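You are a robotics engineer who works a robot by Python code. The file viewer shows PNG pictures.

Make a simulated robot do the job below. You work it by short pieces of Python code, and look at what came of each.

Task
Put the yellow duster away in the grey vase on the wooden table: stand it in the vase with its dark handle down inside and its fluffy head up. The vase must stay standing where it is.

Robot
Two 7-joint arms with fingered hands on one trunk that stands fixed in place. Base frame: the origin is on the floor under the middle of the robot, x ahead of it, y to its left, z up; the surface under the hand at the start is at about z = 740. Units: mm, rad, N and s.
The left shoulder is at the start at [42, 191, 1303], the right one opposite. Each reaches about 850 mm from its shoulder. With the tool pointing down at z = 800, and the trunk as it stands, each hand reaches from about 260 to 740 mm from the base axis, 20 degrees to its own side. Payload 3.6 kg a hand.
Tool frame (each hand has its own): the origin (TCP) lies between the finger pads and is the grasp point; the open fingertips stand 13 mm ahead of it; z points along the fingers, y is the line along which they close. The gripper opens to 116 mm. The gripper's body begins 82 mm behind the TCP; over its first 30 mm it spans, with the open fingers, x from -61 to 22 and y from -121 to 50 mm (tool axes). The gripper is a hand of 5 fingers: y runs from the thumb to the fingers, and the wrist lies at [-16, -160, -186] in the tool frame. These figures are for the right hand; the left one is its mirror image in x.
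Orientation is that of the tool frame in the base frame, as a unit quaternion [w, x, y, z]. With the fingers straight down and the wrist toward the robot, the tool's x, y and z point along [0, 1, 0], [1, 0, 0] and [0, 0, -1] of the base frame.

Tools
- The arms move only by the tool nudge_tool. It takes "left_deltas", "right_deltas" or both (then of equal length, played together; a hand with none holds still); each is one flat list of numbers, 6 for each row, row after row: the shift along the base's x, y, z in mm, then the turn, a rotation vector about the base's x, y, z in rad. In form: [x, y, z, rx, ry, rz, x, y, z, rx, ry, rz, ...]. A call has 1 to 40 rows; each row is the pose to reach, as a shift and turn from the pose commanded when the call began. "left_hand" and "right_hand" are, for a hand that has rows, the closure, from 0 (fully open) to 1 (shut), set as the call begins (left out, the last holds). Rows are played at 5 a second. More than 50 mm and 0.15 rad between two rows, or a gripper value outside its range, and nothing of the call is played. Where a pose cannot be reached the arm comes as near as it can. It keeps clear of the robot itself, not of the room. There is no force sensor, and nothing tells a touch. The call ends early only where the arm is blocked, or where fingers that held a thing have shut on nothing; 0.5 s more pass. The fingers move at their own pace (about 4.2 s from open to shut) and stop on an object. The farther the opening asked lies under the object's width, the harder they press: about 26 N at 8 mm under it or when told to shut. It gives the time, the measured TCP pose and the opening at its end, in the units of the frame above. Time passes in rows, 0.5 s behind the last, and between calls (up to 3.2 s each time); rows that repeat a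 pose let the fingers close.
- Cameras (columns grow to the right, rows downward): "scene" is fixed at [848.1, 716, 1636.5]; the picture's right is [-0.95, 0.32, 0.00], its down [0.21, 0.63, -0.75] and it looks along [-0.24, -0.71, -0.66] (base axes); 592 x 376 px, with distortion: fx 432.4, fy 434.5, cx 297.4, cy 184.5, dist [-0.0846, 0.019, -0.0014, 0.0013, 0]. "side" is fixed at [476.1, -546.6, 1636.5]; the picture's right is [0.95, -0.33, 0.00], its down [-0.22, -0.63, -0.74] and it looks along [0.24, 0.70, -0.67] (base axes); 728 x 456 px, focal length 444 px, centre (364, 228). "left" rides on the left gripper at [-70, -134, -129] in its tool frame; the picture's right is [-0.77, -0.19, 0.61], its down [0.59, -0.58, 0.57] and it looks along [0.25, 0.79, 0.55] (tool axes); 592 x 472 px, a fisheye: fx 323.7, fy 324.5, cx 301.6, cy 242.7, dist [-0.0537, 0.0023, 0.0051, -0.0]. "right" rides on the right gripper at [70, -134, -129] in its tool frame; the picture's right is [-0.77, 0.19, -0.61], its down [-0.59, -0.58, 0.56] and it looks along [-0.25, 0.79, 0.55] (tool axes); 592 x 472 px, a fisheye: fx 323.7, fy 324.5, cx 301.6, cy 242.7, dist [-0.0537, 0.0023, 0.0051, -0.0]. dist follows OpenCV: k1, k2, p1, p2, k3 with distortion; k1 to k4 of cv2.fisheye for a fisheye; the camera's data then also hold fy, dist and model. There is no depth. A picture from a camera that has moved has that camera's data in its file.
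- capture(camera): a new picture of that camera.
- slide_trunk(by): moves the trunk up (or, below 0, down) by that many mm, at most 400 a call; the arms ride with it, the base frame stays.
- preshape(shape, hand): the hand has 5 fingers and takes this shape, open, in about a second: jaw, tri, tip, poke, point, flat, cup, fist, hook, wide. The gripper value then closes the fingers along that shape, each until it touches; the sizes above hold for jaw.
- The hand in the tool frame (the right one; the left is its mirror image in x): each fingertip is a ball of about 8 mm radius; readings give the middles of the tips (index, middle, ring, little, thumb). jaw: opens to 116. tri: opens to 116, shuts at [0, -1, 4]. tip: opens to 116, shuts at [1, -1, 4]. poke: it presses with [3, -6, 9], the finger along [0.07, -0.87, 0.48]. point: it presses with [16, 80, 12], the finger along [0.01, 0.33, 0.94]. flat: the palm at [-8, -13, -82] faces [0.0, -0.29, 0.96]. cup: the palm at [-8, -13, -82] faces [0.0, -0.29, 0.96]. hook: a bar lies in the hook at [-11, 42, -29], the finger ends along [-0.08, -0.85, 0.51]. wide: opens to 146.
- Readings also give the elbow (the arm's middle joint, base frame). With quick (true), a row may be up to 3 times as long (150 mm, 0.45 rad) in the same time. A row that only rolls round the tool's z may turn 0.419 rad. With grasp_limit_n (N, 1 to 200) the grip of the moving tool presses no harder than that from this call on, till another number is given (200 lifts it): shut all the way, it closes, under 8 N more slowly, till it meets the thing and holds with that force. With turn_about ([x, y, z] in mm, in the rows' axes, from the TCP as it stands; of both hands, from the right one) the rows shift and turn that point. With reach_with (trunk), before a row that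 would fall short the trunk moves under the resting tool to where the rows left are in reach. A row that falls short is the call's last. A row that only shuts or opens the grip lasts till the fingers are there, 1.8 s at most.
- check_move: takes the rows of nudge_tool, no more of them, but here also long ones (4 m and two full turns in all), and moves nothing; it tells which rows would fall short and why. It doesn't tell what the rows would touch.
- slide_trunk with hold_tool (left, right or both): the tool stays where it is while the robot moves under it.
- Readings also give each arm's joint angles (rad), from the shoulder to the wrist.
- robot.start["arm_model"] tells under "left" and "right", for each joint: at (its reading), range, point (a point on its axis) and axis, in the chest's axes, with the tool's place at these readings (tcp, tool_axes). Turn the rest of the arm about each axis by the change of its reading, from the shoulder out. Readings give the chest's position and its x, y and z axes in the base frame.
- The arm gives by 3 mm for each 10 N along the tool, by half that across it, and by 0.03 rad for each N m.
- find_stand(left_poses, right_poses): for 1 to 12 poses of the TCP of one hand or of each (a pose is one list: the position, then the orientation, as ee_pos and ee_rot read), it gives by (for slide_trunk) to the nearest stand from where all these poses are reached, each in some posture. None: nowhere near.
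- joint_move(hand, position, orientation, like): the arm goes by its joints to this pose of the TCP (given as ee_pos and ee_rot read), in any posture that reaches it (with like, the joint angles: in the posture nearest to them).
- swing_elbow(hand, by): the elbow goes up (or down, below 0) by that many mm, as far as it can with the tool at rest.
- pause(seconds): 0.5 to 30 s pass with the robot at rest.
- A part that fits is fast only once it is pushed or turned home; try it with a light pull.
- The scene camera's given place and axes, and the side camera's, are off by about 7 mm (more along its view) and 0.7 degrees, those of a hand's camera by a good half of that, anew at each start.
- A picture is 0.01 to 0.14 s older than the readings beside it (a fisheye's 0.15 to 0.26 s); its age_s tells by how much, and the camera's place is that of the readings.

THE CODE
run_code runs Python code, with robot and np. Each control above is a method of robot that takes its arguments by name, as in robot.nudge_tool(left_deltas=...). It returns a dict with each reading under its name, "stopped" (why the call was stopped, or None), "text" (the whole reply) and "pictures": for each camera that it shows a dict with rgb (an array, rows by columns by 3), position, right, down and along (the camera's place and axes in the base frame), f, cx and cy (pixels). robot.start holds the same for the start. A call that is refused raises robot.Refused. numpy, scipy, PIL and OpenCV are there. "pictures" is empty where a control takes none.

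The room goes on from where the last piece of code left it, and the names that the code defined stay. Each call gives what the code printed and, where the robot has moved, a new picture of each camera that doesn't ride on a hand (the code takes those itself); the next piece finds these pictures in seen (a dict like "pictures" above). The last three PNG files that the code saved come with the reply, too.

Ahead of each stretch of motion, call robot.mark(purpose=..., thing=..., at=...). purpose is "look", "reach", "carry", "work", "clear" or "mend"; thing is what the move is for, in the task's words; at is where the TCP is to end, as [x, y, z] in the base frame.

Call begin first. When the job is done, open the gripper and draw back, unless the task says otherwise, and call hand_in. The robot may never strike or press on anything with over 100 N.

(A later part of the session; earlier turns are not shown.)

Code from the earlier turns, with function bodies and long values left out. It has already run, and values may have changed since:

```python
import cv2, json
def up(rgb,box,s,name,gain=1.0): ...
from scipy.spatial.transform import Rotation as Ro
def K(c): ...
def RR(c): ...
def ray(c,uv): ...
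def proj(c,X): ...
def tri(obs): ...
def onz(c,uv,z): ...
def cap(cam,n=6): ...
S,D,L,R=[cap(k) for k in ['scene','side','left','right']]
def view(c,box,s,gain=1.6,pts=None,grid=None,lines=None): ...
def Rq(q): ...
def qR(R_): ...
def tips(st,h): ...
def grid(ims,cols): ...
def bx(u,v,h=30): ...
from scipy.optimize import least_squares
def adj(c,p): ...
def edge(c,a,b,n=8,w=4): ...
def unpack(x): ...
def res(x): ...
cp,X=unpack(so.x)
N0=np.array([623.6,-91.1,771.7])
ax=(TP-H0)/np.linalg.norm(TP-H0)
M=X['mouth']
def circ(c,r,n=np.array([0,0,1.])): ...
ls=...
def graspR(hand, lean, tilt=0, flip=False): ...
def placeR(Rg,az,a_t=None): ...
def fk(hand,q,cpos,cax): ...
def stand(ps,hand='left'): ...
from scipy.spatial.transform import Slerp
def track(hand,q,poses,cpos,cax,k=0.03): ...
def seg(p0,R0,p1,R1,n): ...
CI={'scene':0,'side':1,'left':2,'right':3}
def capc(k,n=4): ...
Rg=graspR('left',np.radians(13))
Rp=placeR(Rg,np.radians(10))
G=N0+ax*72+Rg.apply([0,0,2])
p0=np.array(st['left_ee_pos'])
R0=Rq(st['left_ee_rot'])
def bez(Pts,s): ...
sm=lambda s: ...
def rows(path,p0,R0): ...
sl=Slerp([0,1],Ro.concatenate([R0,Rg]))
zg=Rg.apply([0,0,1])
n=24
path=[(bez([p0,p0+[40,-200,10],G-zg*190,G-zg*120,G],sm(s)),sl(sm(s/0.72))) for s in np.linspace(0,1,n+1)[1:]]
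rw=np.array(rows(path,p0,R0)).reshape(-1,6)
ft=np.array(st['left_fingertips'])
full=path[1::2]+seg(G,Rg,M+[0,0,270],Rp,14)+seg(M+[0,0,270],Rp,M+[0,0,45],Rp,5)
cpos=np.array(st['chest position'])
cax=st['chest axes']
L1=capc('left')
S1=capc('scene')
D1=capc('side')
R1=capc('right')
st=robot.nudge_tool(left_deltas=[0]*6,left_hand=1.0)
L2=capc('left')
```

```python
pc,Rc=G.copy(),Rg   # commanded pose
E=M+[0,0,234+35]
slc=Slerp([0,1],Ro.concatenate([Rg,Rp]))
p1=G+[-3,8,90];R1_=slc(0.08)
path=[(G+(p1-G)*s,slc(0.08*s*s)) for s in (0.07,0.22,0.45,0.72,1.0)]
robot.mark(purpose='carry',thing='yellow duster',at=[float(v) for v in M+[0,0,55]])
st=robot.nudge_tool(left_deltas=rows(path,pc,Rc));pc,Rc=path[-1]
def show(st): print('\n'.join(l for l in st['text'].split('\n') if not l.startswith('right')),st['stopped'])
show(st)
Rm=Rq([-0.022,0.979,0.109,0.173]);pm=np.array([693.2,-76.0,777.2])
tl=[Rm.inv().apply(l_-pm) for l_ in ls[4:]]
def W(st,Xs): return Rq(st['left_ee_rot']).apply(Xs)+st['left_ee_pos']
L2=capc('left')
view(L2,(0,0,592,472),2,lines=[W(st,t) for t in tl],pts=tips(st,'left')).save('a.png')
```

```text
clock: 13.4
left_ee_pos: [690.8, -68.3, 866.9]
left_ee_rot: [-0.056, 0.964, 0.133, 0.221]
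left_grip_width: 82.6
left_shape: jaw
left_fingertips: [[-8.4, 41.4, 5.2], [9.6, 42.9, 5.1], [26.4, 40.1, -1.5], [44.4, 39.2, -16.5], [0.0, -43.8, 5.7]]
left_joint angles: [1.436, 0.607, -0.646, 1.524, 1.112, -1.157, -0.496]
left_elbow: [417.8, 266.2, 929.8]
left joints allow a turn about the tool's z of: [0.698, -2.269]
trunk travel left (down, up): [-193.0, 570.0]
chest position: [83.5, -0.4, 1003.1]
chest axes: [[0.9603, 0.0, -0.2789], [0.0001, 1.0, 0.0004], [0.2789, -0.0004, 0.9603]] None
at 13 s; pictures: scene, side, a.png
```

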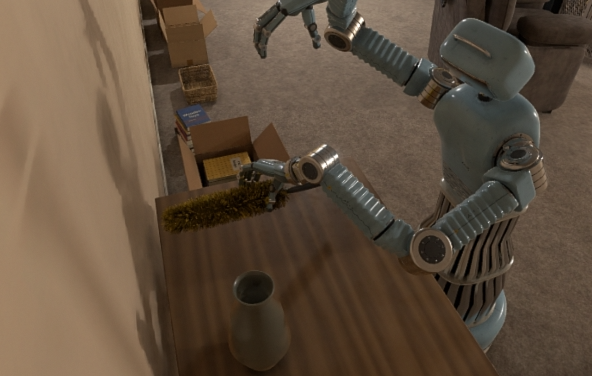

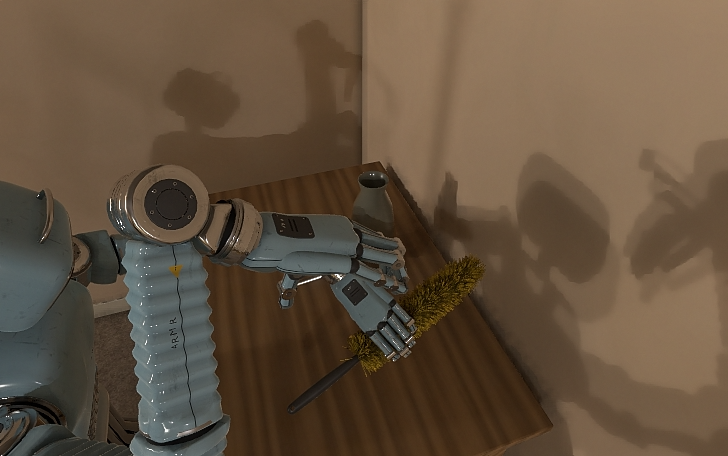

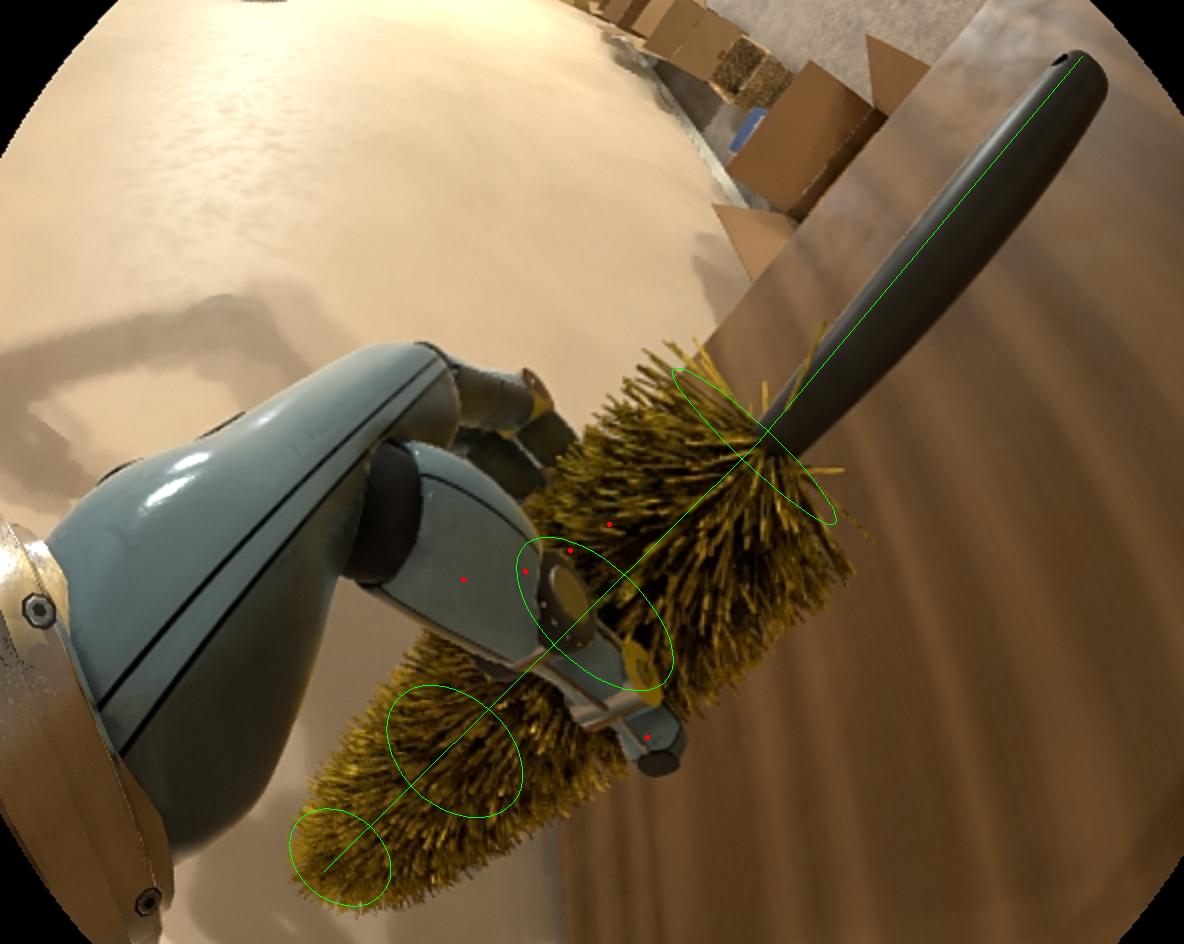

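```python
S1=capc('scene');D1=capc('side');R1=capc('right')
ln=[W(st,tl[-1])]
grid([view(S1,(150,150,340,250),4,lines=ln),view(D1,(275,245,500,425),3,lines=ln),view(R1,(50,170,210,472),2,lines=ln),view(D1,(275,345,375,425),7,lines=ln,grid=10)],2).save('a.png')
print(tl[-1])
```

```text
[[-226.917   -0.585  -55.783]
 [ -68.778   -0.616  -19.278]
 [ 254.806   -0.584   56.081]]
at 13 s; pictures: a.png
```

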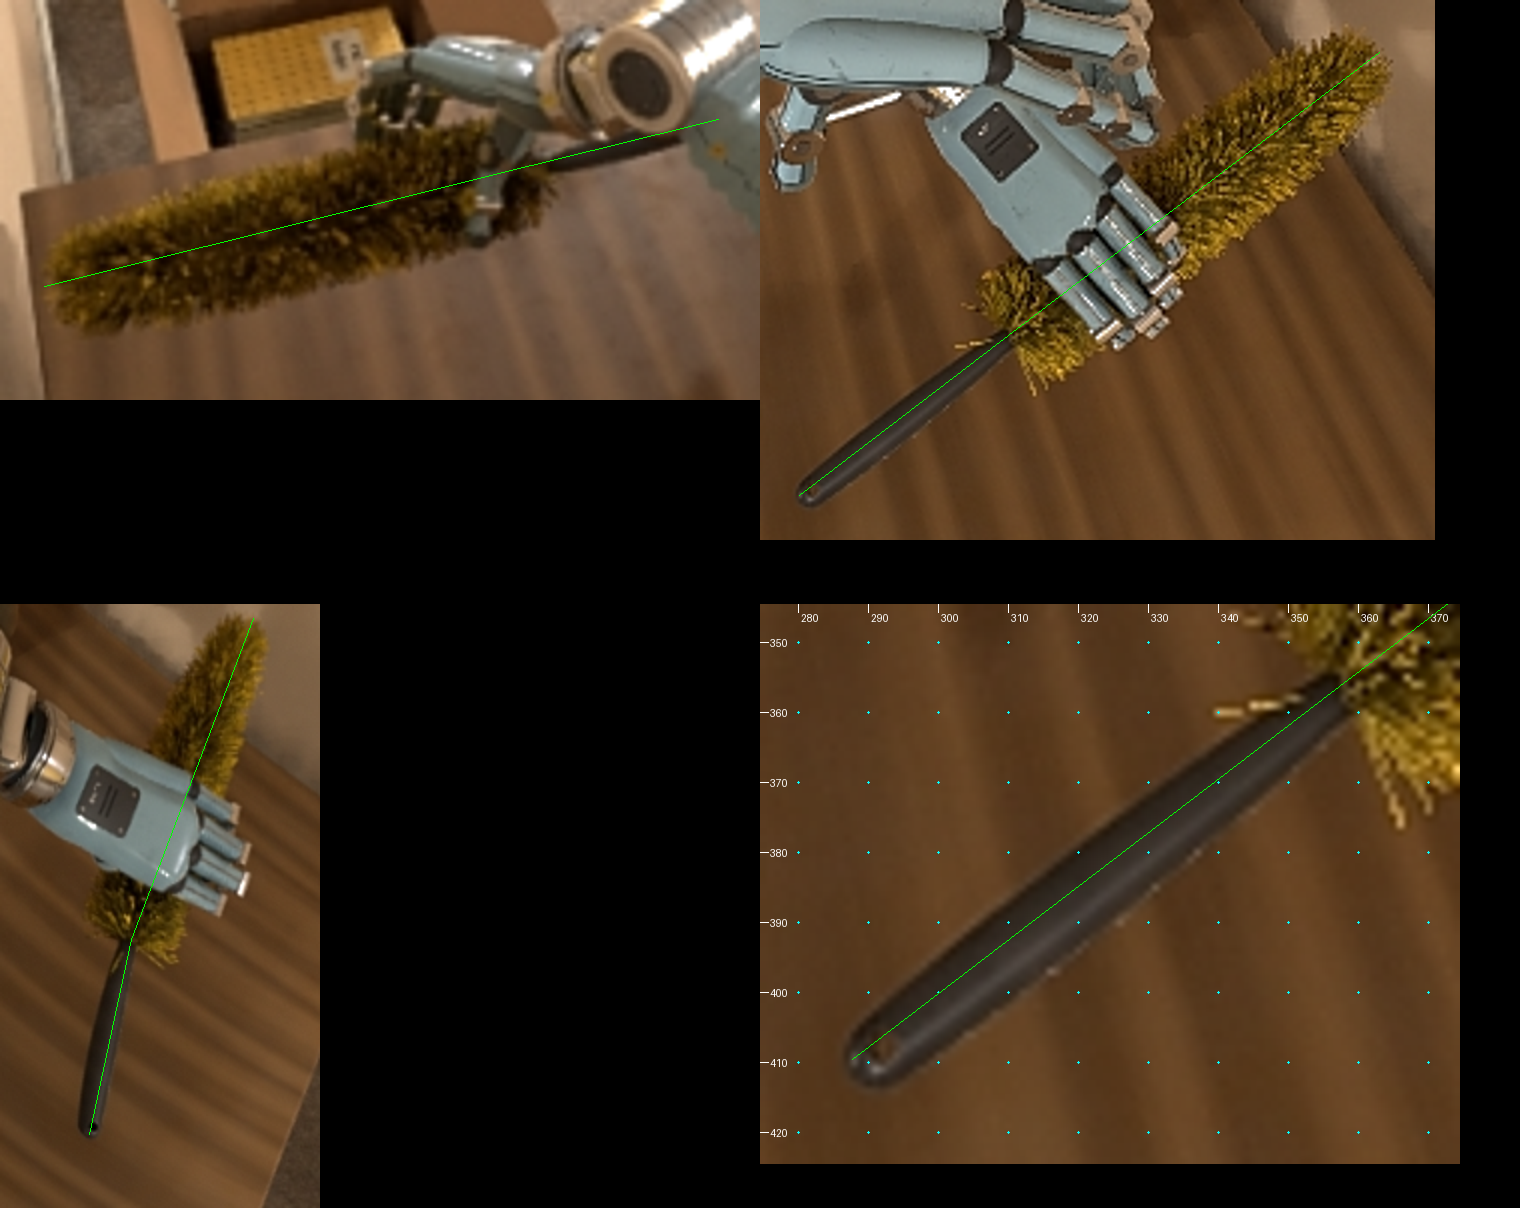

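```python
def TL(st,Xs): return Rq(st['left_ee_rot']).inv().apply(np.array(Xs)-st['left_ee_pos'])
he,e=tri([(D1,(288.3,411.8)),(L2,(545,32)),(R1,(94,435))]);print(TL(st,he),e)
ne,e=tri([(D1,(357,357)),(L2,(389,220)),(R1,(115,337))]);print(TL(st,ne),e)
h_t=TL(st,he);t_t=np.array([255,-3,58.])
a_t=(t_t-h_t)/np.linalg.norm(t_t-h_t)
Rp=placeR(Rg,np.radians(10),a_t)
E=M+[0,0,30]-Rp.apply(h_t);print(E)
slc=Slerp([0,1],Ro.concatenate([Rc,Rp]))
n=26
ease=lambda s:0.25*s+0.75*sm(s)
path=[(bez([pc,pc+[0,20,200],E+[-60,-200,15],E],ease(s)),slc(ease(min(1,s/0.92)))) for s in np.linspace(0,1,n+1)[1:]]
rw=np.array(rows(path,pc,Rc)).reshape(-1,6)
print(np.linalg.norm(np.diff(rw[:,:3],axis=0),axis=1).max(),np.linalg.norm(np.diff(rw[:,3:],axis=0),axis=1).max())
rh=np.array([[653,-166,1210],[600,-166,1320],[434,-119,1332],[501,-188,1198]])
for p,R_ in path[1::2]:
    h=R_.apply(h_t)+p;t=R_.apply(t_t)+p;w=R_.apply([16,-160,-186])+p
    hb=R_.apply([[61,85,0],[61,60,-110],[61,-60,-132],[16,-160,-186]])+p
    print(p.round(),'handle',h.round(),round(np.linalg.norm((h-M)[:2])),'tip',t.round(),'right',np.linalg.norm(hb[:,None]-rh,axis=2).min().round())
print(robot.check_move(left_deltas=rows(path+seg(E,Rp,E-[0,0,220],Rp,5),pc,Rc))['text'])
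```

```text
[-230.058    0.358  -50.928] [0.928 0.817 0.631]
[-70.924  -0.992 -15.719] [0.615 2.84  2.508]
[ 786.178  278.016 1257.801]
30.690879117340213 0.08511583865026735
[691. -65. 888.] handle [ 474. -128.  821.] 513 tip [931.   8. 960.] right 212.0
[692. -60. 920.] handle [ 482. -127.  836.] 507 tip [ 924.   18. 1013.] right 182.0
[694. -50. 963.] handle [ 497. -121.  856.] 494 tip [ 912.   32. 1082.] right 144.0
[ 697.  -34. 1014.] handle [ 517. -107.  880.] 470 tip [ 896.   50. 1161.] right 107.0
[ 703.  -11. 1067.] handle [546. -82. 907.] 434 tip [ 877.   71. 1244.] right 85.0
[ 711.   20. 1119.] handle [580. -45. 935.] 384 tip [ 856.   96. 1324.] right 94.0
[ 721.   57. 1166.] handle [619.   2. 962.] 324 tip [ 834.  122. 1393.] right 127.0
[ 734.  100. 1205.] handle [660.  56. 985.] 256 tip [ 815.  150. 1448.] right 170.0
[ 747.  144. 1232.] handle [ 699.  115. 1003.] 185 tip [ 798.  179. 1486.] right 214.0
[ 759.  188. 1249.] handle [ 734.  173. 1016.] 118 tip [ 787.  209. 1509.] right 257.0
[ 771.  228. 1257.] handle [ 762.  223. 1022.] 61 tip [ 780.  236. 1518.] right 294.0
[ 781.  259. 1259.] handle [ 780.  260. 1023.] 20 tip [ 780.  260. 1520.] right 324.0
[ 786.  278. 1258.] handle [ 785.  279. 1022.] 0 tip [ 785.  279. 1519.] right 343.0
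every row is in reach
left fingertips at the last pose, as now bent (base frame): [[824.0, 263.0, 1031.0], [823.0, 258.0, 1048.0], [816.0, 251.0, 1064.0], [806.0, 236.0, 1077.0], [751.0, 306.0, 1039.0]]
at 13 s; pictures: scene, side
```

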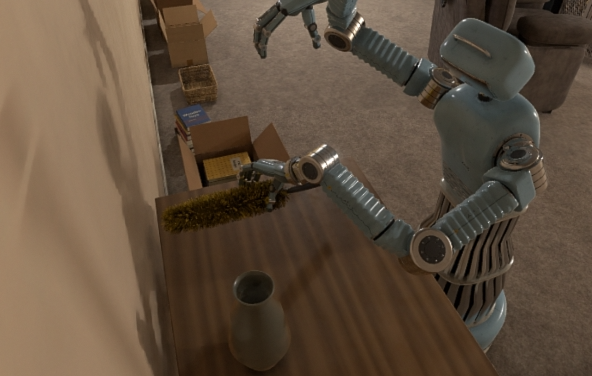

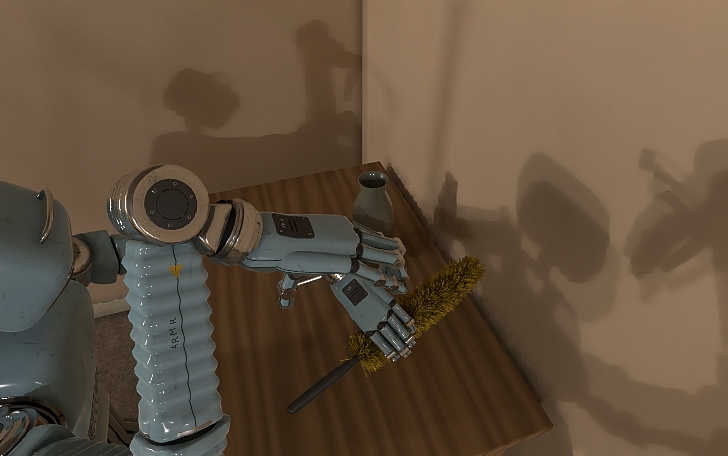

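```python
n=24
path=[(bez([pc,pc+[0,90,190],E+[-60,-170,15],E],ease(s)),slc(ease(min(1,s/0.92)))) for s in np.linspace(0,1,n+1)[1:]]
for p,R_ in path:
    h=R_.apply(h_t)+p
    assert np.linalg.norm((h-M)[:2])>110 or h[2]>M[2]+22,(h,)
ck=robot.check_move(left_deltas=rows(path,pc,Rc))['text'];assert ck.startswith('every row'),ck
st=robot.nudge_tool(left_deltas=rows(path,pc,Rc));pc,Rc=path[-1];show(st)
L2=capc('left');S1=capc('scene');D1=capc('side');R1=capc('right')
def dl(st): return W(st,np.linspace(h_t,t_t,20))
print(dl(st)[[0,-1]])
ln=[dl(st),ls[0]]
view(L2,(0,0,592,472),2,lines=ln).save('a.png')
grid([view(S1,(210,200,300,320),6,lines=ln,grid=10),view(D1,(330,100,420,220),6,lines=ln,grid=10),view(R1,(10,10,110,130),6,lines=ln,grid=10)],3).save('b.png')
```

```text
clock: 18.6
left_ee_pos: [785.5, 275.6, 1257.8]
left_ee_rot: [-0.387, 0.545, 0.305, 0.679]
left_grip_width: 82.6
left_shape: jaw
left_fingertips: [[-8.4, 41.4, 5.2], [9.6, 42.9, 5.1], [28.0, 40.0, -0.3], [44.4, 39.2, -16.5], [0.0, -43.8, 5.7]]
left_joint angles: [1.827, 1.138, -0.815, 1.51, 0.328, -1.052, -0.707]
left_elbow: [371.6, 367.0, 1084.0]
left joints allow a turn about the tool's z of: [1.047, -1.745]
trunk travel left (down, up): [-193.0, 570.0]
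chest position: [84.9, -0.4, 1000.8]
chest axes: [[0.9592, 0.0, -0.2828], [0.0, 1.0, 0.0], [0.2828, 0.0, 0.9592]] None
[[ 784.817  277.26  1022.179]
 [ 784.807  276.395 1519.328]]
at 19 s; pictures: scene, side, a.png, b.png
```

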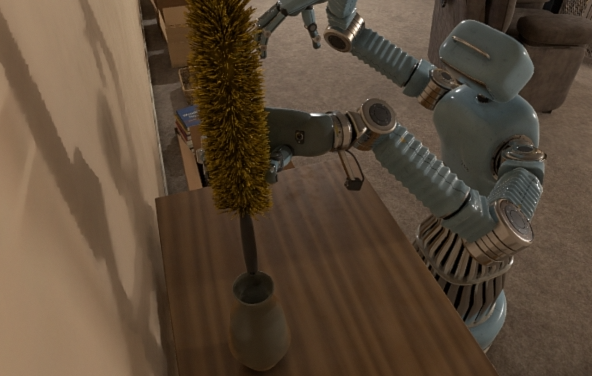

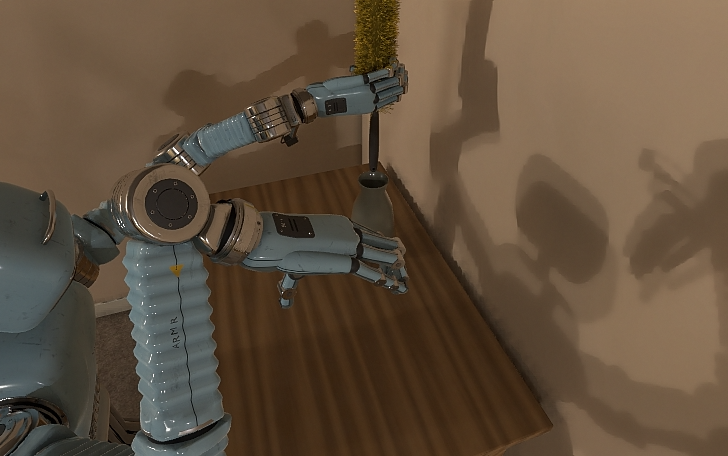

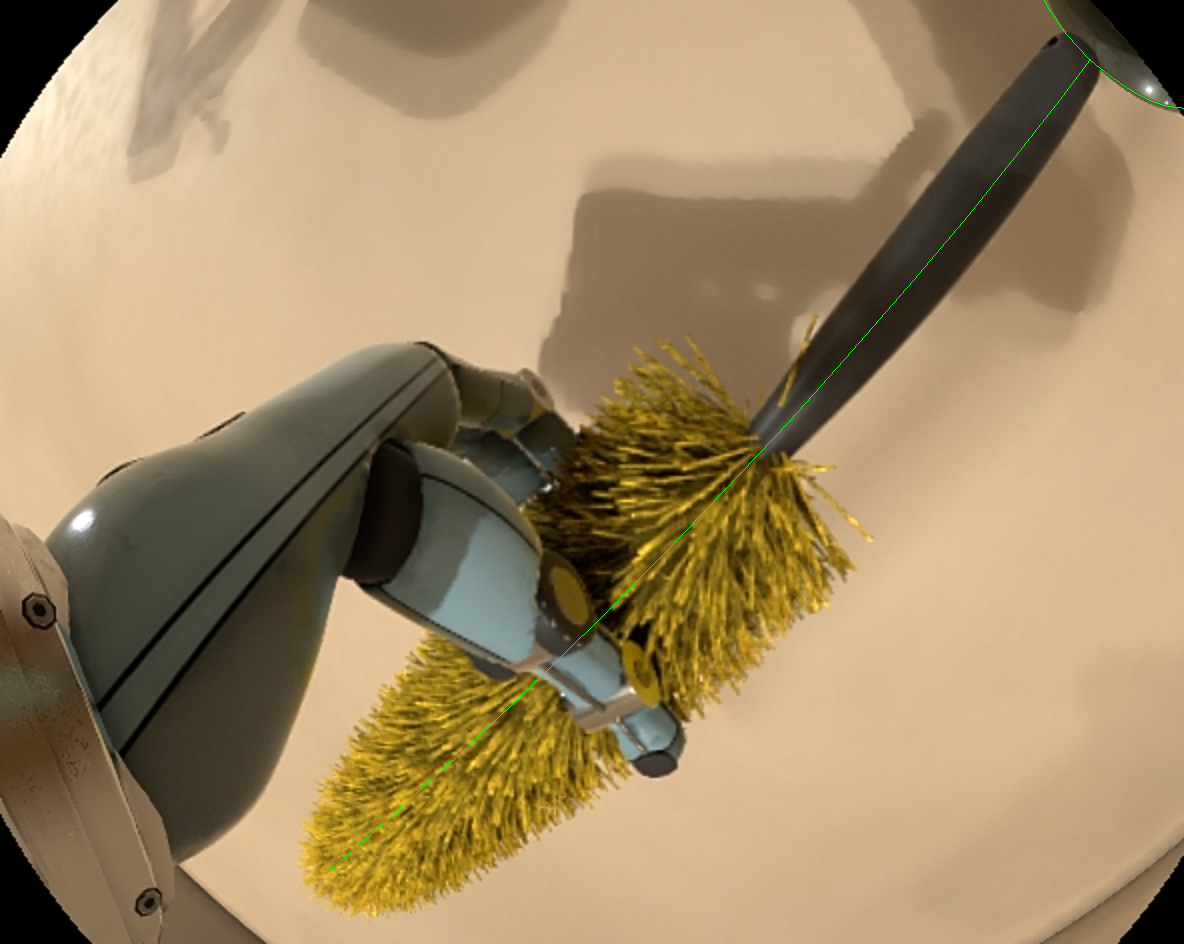

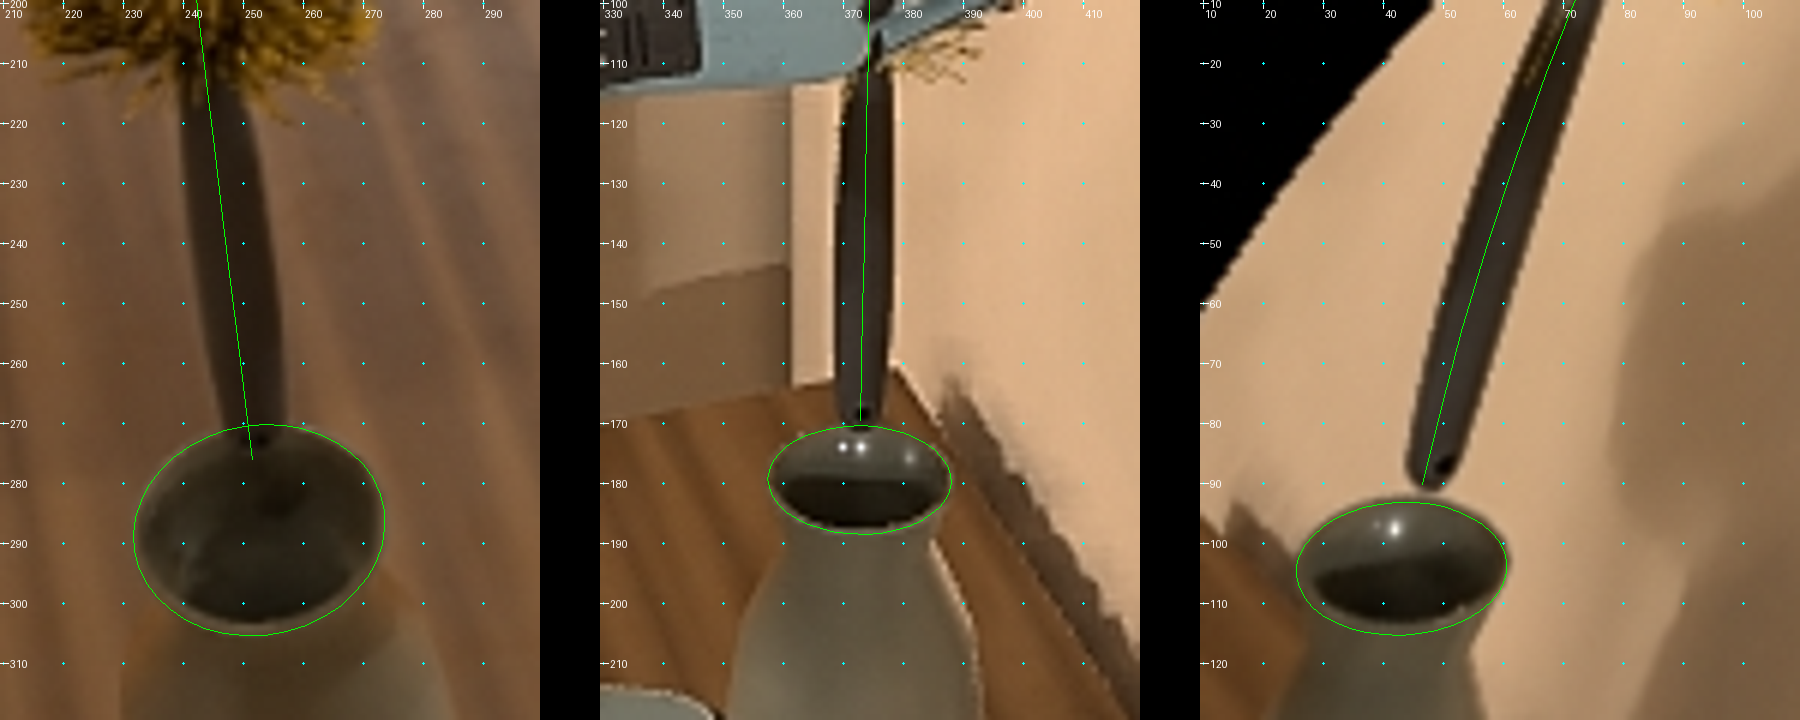

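```python
he,e=tri([(D1,(372.5,170.5)),(L2,(542,24)),(R1,(47.3,90.5)),(S1,(252.5,274))]);print(he,TL(st,he),e)
ne,e=tri([(D1,(373.8,109)),(L2,(385,220))]);print(ne,TL(st,ne),e)
# axis from centre-line points
obs=[(S1,(245,220)),(S1,(249,245)),(S1,(251.7,266)),(D1,(373.7,120)),(D1,(373.3,145)),(D1,(372.7,164)),(R1,(69,21)),(R1,(58,50)),(R1,(49.5,80)),(L2,(527,47)),(L2,(468,123)),(L2,(398,204))]
def r2(x):
    a=np.array([x[0],x[1],1022]);b=np.array([x[2],x[3],1184]);o=[]
    for c,uv in obs:
        oo,d=ray(c,uv);nn=np.cross(d,b-a);nn/=np.linalg.norm(nn);o.append((a-oo)@nn)
    return o
s=least_squares(r2,[785,279,785,279]);print(s.x,np.round(s.fun,1),M)
```

```text
[ 782.667  273.583 1022.96 ] [-228.357    0.403  -54.911] [0.535 0.346 1.279 0.518]
[ 781.961  274.805 1183.447] [-71.987  -2.057 -18.846] [3.042 3.042]
[782.197 274.087 784.956 275.875] [-0.3 -1.  -0.5  0.7 -0.2 -0.3 -1.9 -0.4 -0.7  0.5  0.8  0.5] [785.496 279.269 992.178]
at 19 s; pictures: none, as the robot has not moved
```

```python
robot.mark(purpose='carry',thing='yellow duster',at=[float(v) for v in pc+[-0.5,2.6,-200]])
n=14;rv=np.array([0.010,-0.015,0])
path=[(pc+np.array([-0.5,2.6,0])*sm(s/0.25)+np.array([0,0,-200])*(0.1*s+0.9*sm(s)),Ro.from_rotvec(rv*sm(s/0.25))*Rc) for s in np.linspace(0,1,n+1)[1:]]
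ck=robot.check_move(left_deltas=rows(path,pc,Rc))['text'];assert ck.startswith('every row'),ck
st=robot.nudge_tool(left_deltas=rows(path,pc,Rc));pc,Rc=path[-1];show(st);print(pc)
L3=capc('left');S1=capc('scene');D1=capc('side');R1=capc('right')
h_t=np.array([-228.4,0.4,-54.9]);t_t=np.array([255,-3,60.])
ln=[dl(st)]+ls[:4]
view(L3,(0,0,592,472),2,lines=ln).save('a.png')
grid([view(S1,(200,220,310,376),5,lines=ln),view(D1,(320,110,430,266),5,lines=ln),view(R1,(0,60,110,216),5,lines=ln)],3).save('b.png')
```

```text
clock: 22.5
left_ee_pos: [784.6, 282.2, 1058.7]
left_ee_rot: [-0.386, 0.538, 0.305, 0.685]
left_grip_width: 74.1
left_shape: jaw
left_fingertips: [[-8.4, 41.4, 5.2], [9.8, 41.6, 5.3], [27.5, 38.9, -0.5], [44.4, 39.2, -16.5], [-0.4, -44.9, 5.1]]
left_joint angles: [1.356, 1.15, -0.827, 1.768, -0.143, -1.045, -0.297]
left_elbow: [351.0, 405.7, 977.1]
left joints allow a turn about the tool's z of: [1.571, -1.571]
trunk travel left (down, up): [-193.0, 570.0]
chest position: [84.8, -0.3, 1001.1]
chest axes: [[0.9593, 0.0, -0.2824], [0.0, 1.0, -0.0001], [0.2824, 0.0001, 0.9593]] None
[ 785.678  280.616 1057.801]
at 23 s; pictures: scene, side, a.png, b.png
```

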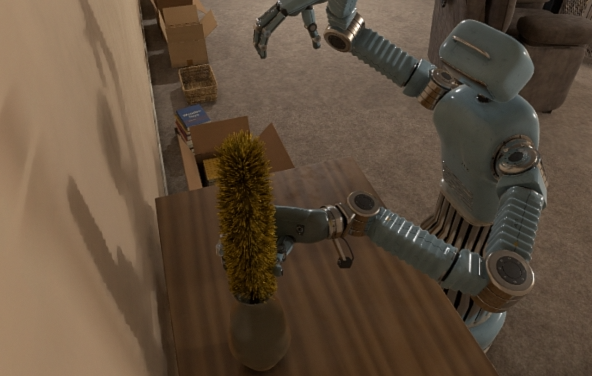

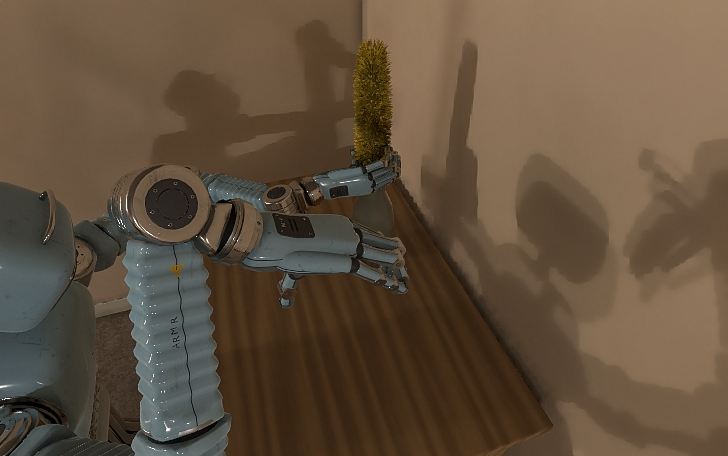

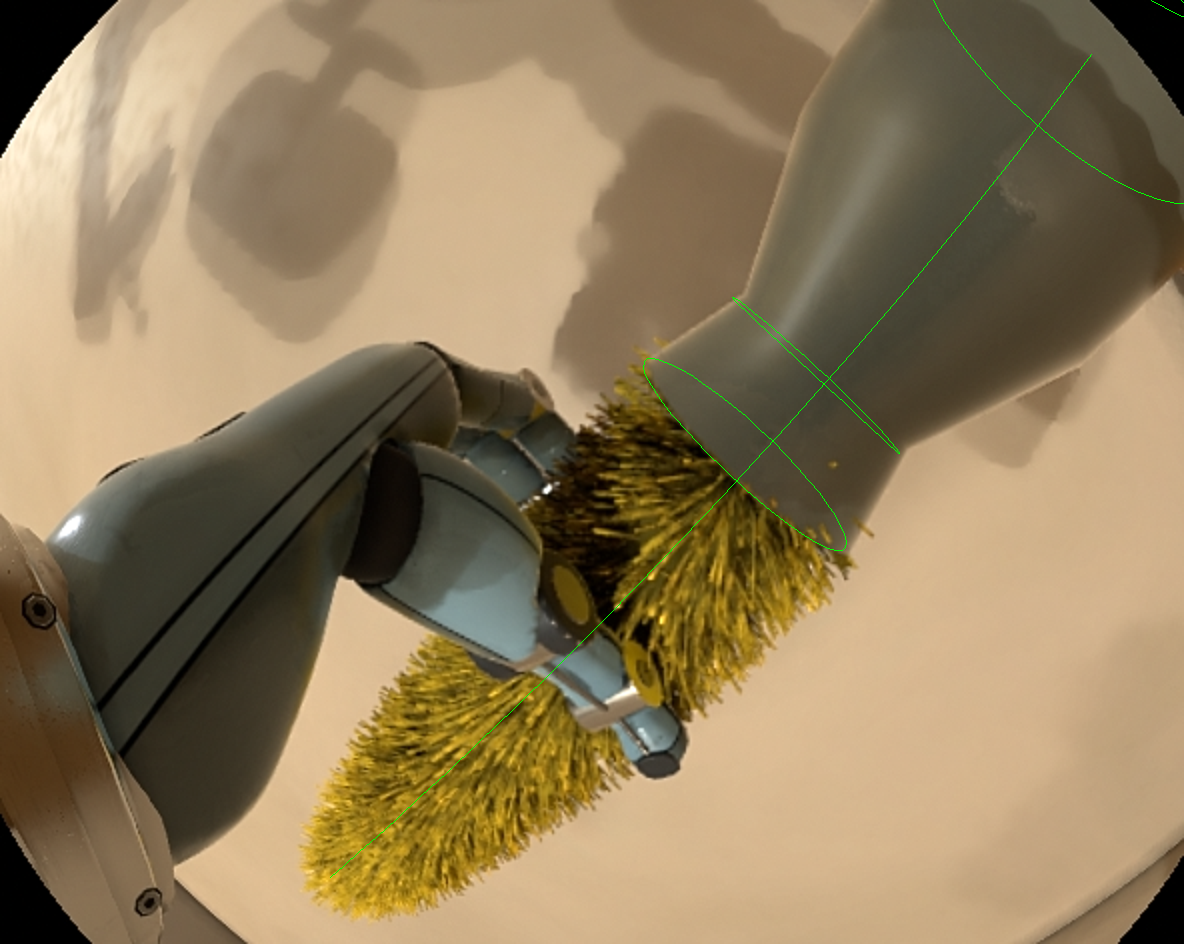

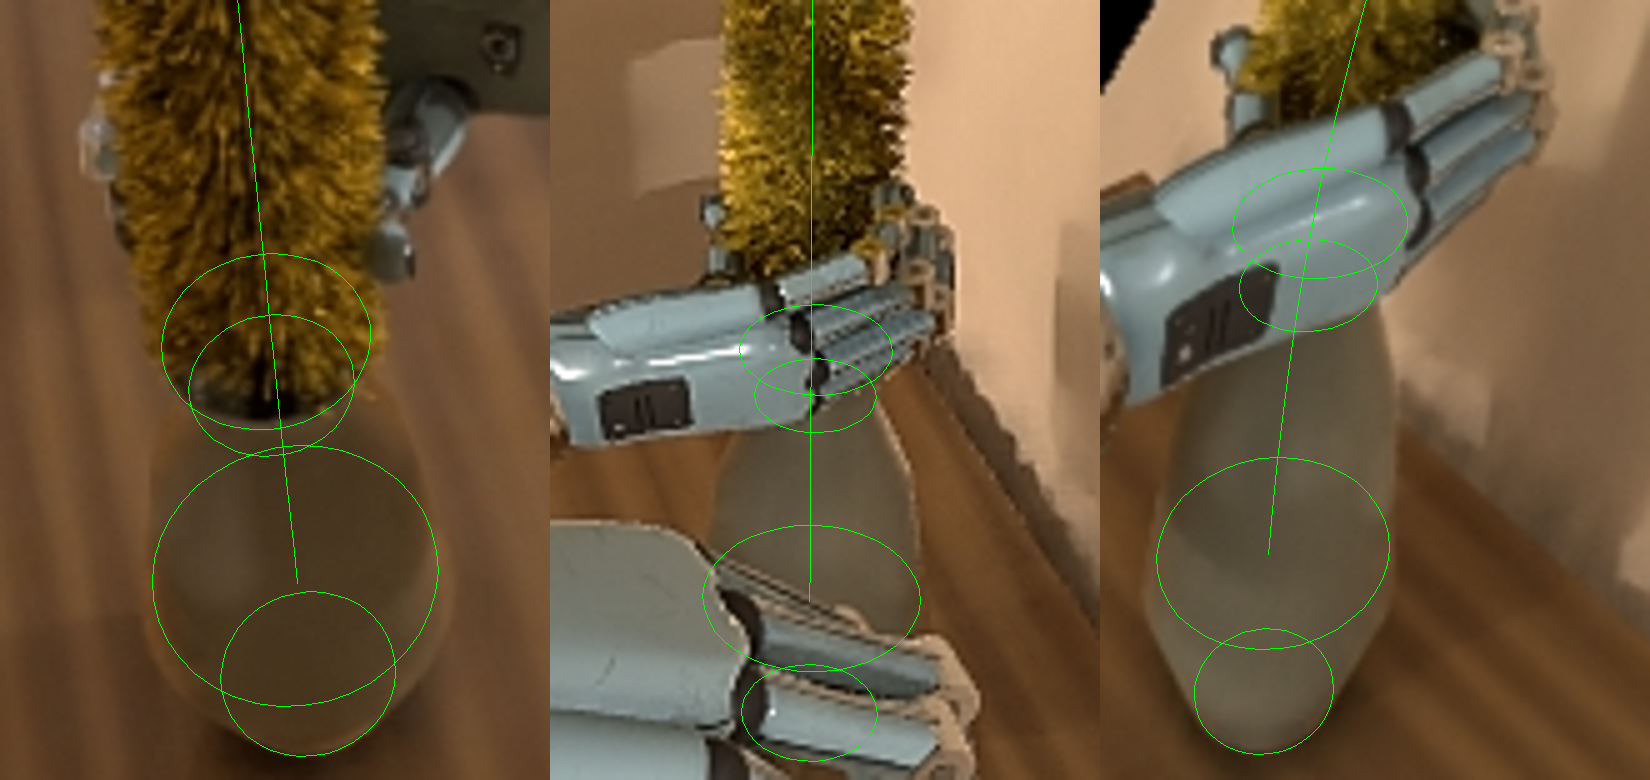

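```python
from scipy.ndimage import gaussian_filter
def hp(c):
    g=np.log(c['rgb'].mean(2)+5);return (g-gaussian_filter(g,4)).astype(np.float32)
A_,B_=hp(L2),hp(L3)
def shift(A_,B_,u,v,h=18,w=10):
    r_=cv2.matchTemplate(B_[v-h-w:v+h+w,u-h-w:u+h+w],A_[v-h:v+h,u-h:u+h],cv2.TM_CCOEFF_NORMED)
    r2_=cv2.resize(r_,None,fx=9,fy=9,interpolation=cv2.INTER_CUBIC);_,m,_,lc=cv2.minMaxLoc(r2_)
    return ((np.array(lc)-4)/9-w).round(1),round(m,2)
for u,v in [(340,265),(365,300),(385,290),(230,390),(185,425),(300,340)]:print((u,v),shift(A_,B_,u,v))
print((Rq(st['left_ee_rot'])*Rc.inv()).as_rotvec(),dl(st)[[0,-1]])
a=view(L2,(270,150,450,400),4,gain=1.8);b=view(L3,(270,150,450,400),4,gain=1.8);grid([a,b],2).save('a.png')
print(shift(hp(S),hp(S1),275,345,14,6),shift(hp(S),hp(S1),240,345,14,6))
```

```text
(340, 265) (array([ 0.4, -0.4]), 0.78)
(365, 300) (array([ 0.8, -0.4]), 0.64)
(385, 290) (array([ 0.3, -1.3]), 0.67)
(230, 390) (array([0.7, 1. ]), 0.7)
(185, 425) (array([0.7, 1.6]), 0.58)
(300, 340) (array([ 1.1, -0.1]), 0.88)
[-0.    -0.002  0.003] [[ 785.682  282.078  823.797]
 [ 780.556  282.578 1320.649]]
(array([-0.2,  0.4]), 0.85) (array([-0.2, -0.2]), 0.97)
at 23 s; pictures: a.png
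```

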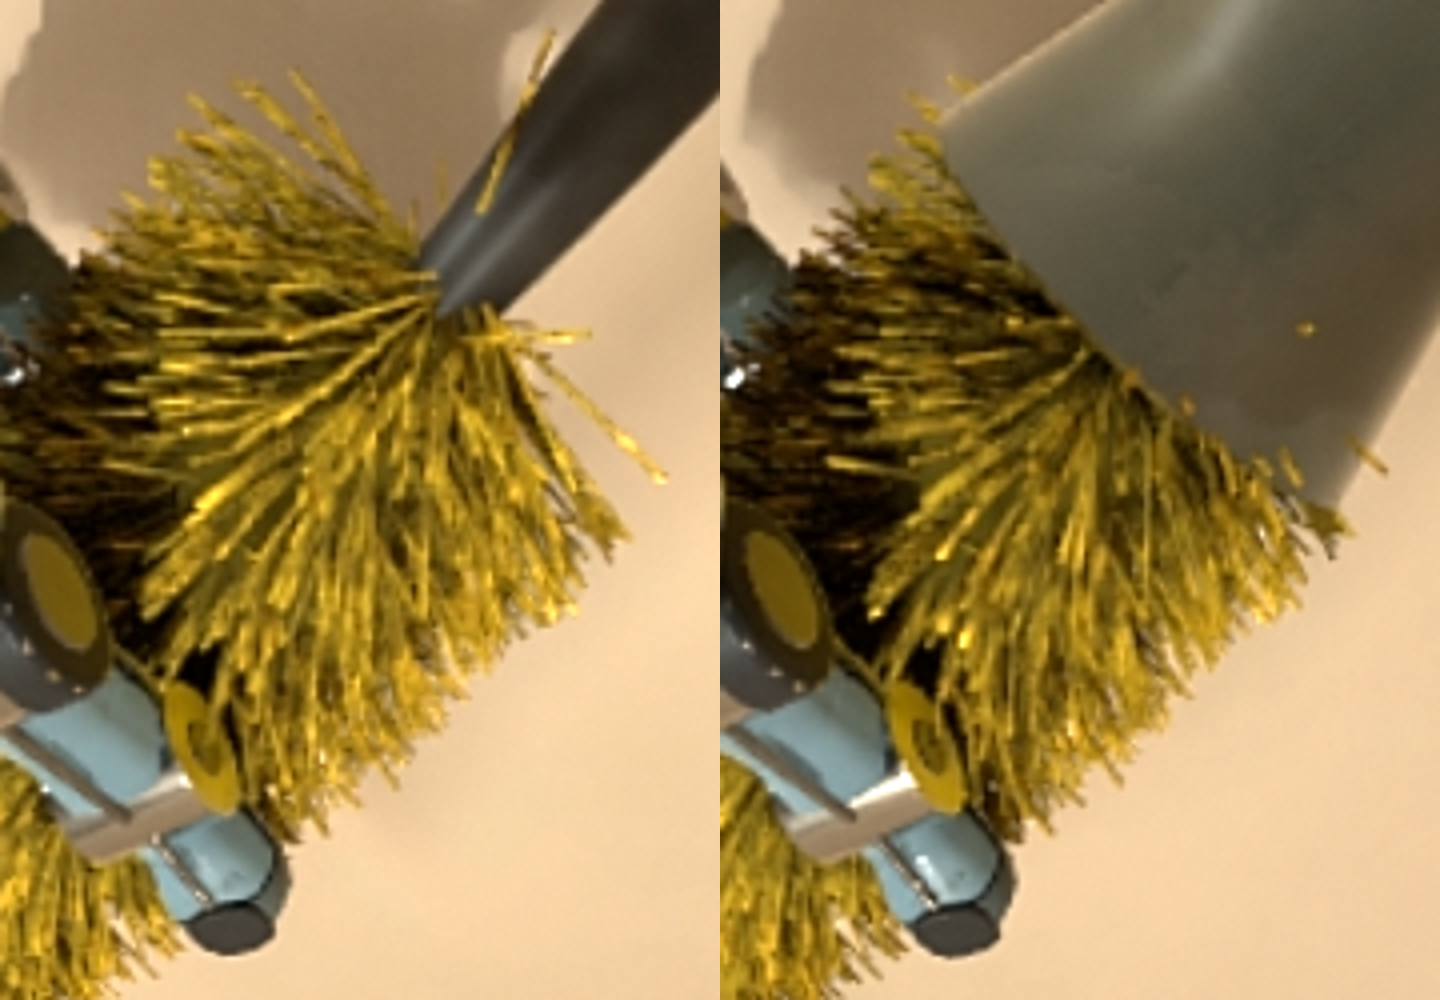

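```python
d=np.array([1.0,-1.5,-16])
robot.mark(purpose='carry',thing='yellow duster',at=[float(v) for v in pc+d])
path=[(pc+d*s,Rc) for s in (0.3,0.6,0.85,1.0)]
st=robot.nudge_tool(left_deltas=rows(path,pc,Rc),grasp_limit_n=6);pc,Rc=path[-1];show(st);print(pc)
L4=capc('left');S1=capc('scene')
ln=[dl(st)]+ls[:4]
view(L4,(0,0,592,472),2,lines=ln).save('a.png')
A_,B_=hp(L3),hp(L4)
for u,v in [(330,275),(365,310),(230,390),(185,420),(300,340)]:print((u,v),shift(A_,B_,u,v,16,30))
print(shift(hp(S),hp(S1),275,345,14,6),shift(hp(S),hp(S1),240,345,14,6))
```

```text
clock: 23.7
left_ee_pos: [787.0, 278.7, 1042.1]
left_ee_rot: [-0.386, 0.538, 0.305, 0.685]
left_grip_width: 74.1
left_shape: jaw
left_fingertips: [[-8.6, 41.8, 4.7], [9.8, 42.7, 4.5], [26.8, 40.0, 0.6], [44.4, 39.2, -16.5], [0.1, -47.9, 5.9]]
left_joint angles: [1.339, 1.141, -0.853, 1.765, -0.185, -1.047, -0.257]
left_elbow: [349.8, 404.5, 975.5]
left joints allow a turn about the tool's z of: [1.571, -1.571]
trunk travel left (down, up): [-193.0, 570.0]
chest position: [84.7, -0.3, 1001.3]
chest axes: [[0.9594, 0.0, -0.2821], [0.0, 1.0, -0.0001], [0.2821, 0.0001, 0.9594]] None
[ 786.678  279.116 1041.801]
(330, 275) (array([-1.4,  0.6]), 0.74)
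(365, 310) (array([-0.3, -0.8]), 0.65)
(230, 390) (array([2.6, 1.4]), 0.72)
(185, 420) (array([3.9, 2.1]), 0.42)
(300, 340) (array([0.3, 1.2]), 0.92)
(array([-0.2,  0.6]), 0.84) (array([-0.2, -0.2]), 0.97)
at 24 s; pictures: scene, side, a.png
```

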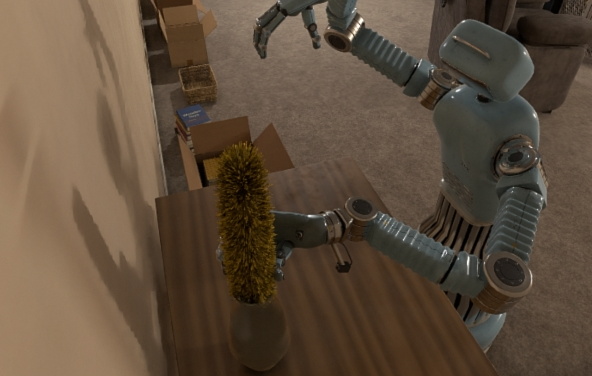

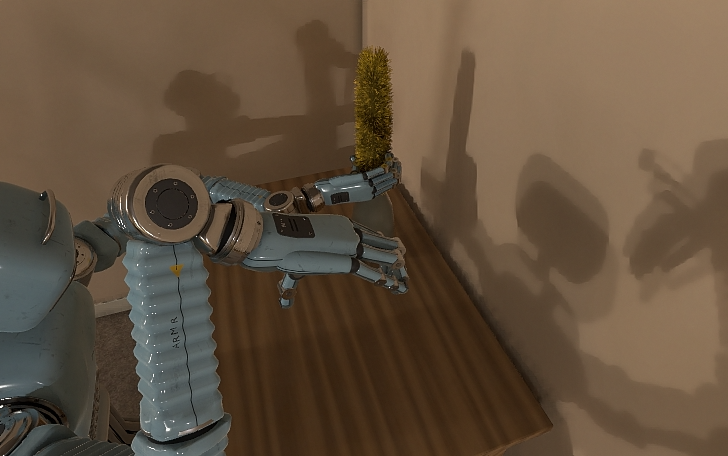

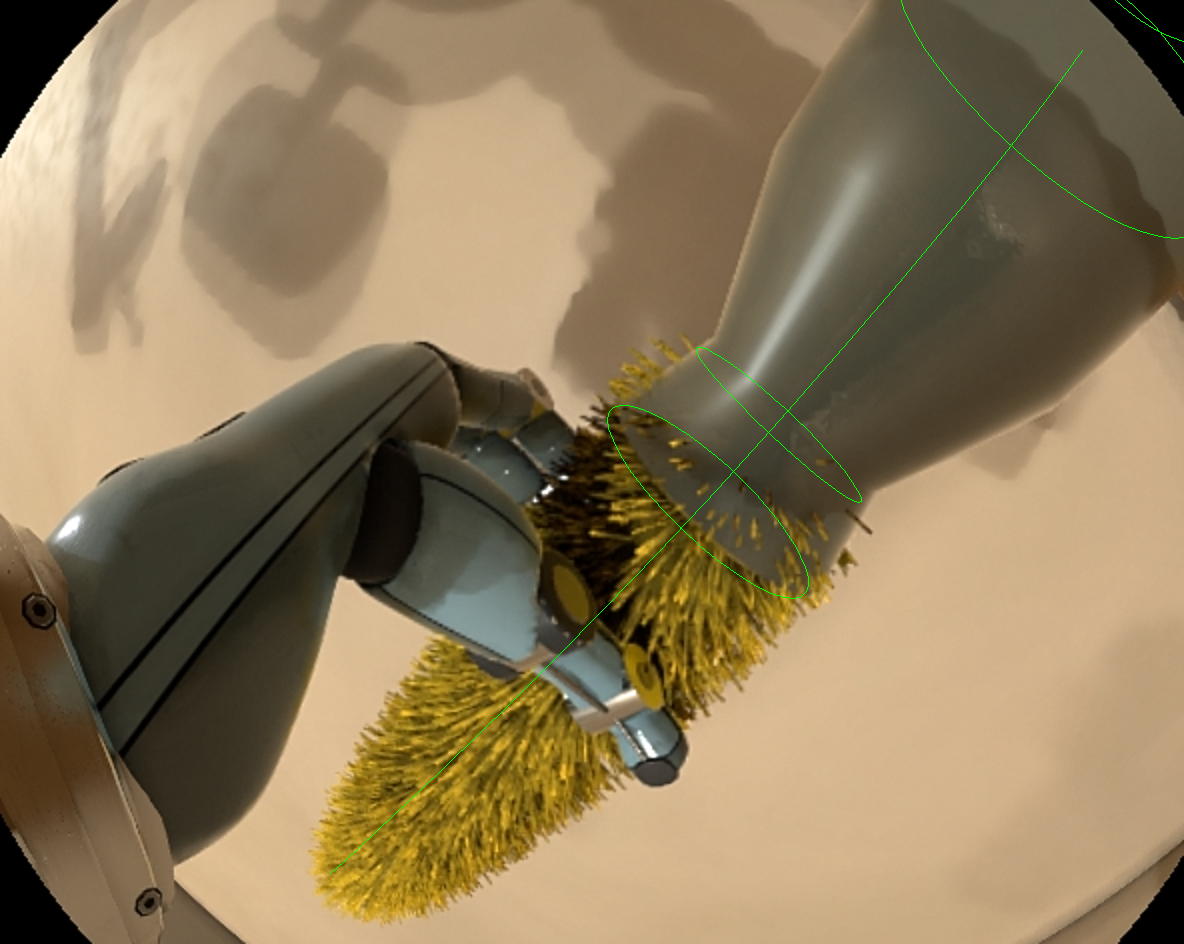

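```python
zt=Rc.apply([0,0,1]);zh=np.r_[zt[:2],0];zh/=np.linalg.norm(zh)
endp=pc-zh*150+[-40,0,20];print(zh,endp)
robot.mark(purpose='clear',thing='yellow duster',at=[float(v) for v in endp])
st=robot.nudge_tool(left_deltas=[0]*6,left_hand=0.0,grasp_limit_n=200);show(st)
L5=capc('left');S1=capc('scene')
view(L5,(0,0,592,472),2,lines=[dl(st)]+ls[:4]).save('a.png')
view(S1,(180,120,340,376),4,pts=tips(st,'left')).save('b.png')
```

```text
[0.519 0.855 0.   ] [ 668.866  150.876 1061.801]
clock: 25.3
left_ee_pos: [786.9, 278.6, 1042.4]
left_ee_rot: [-0.386, 0.538, 0.305, 0.685]
left_grip_width: 115.5
left_shape: jaw
left_fingertips: [[-8.8, 65.5, 4.9], [10.7, 65.9, 3.8], [27.1, 65.7, 0.5], [43.6, 65.4, -19.5], [0.1, -66.8, 3.8]]
left_joint angles: [1.34, 1.141, -0.852, 1.765, -0.185, -1.047, -0.258]
left_elbow: [349.8, 404.5, 975.5]
left joints allow a turn about the tool's z of: [1.571, -1.571]
trunk travel left (down, up): [-193.0, 570.0]
chest position: [84.7, -0.4, 1001.3]
chest axes: [[0.9594, 0.0, -0.282], [0.0, 1.0, 0.0], [0.282, 0.0, 0.9594]] None
at 25 s; pictures: scene, side, a.png, b.png
```

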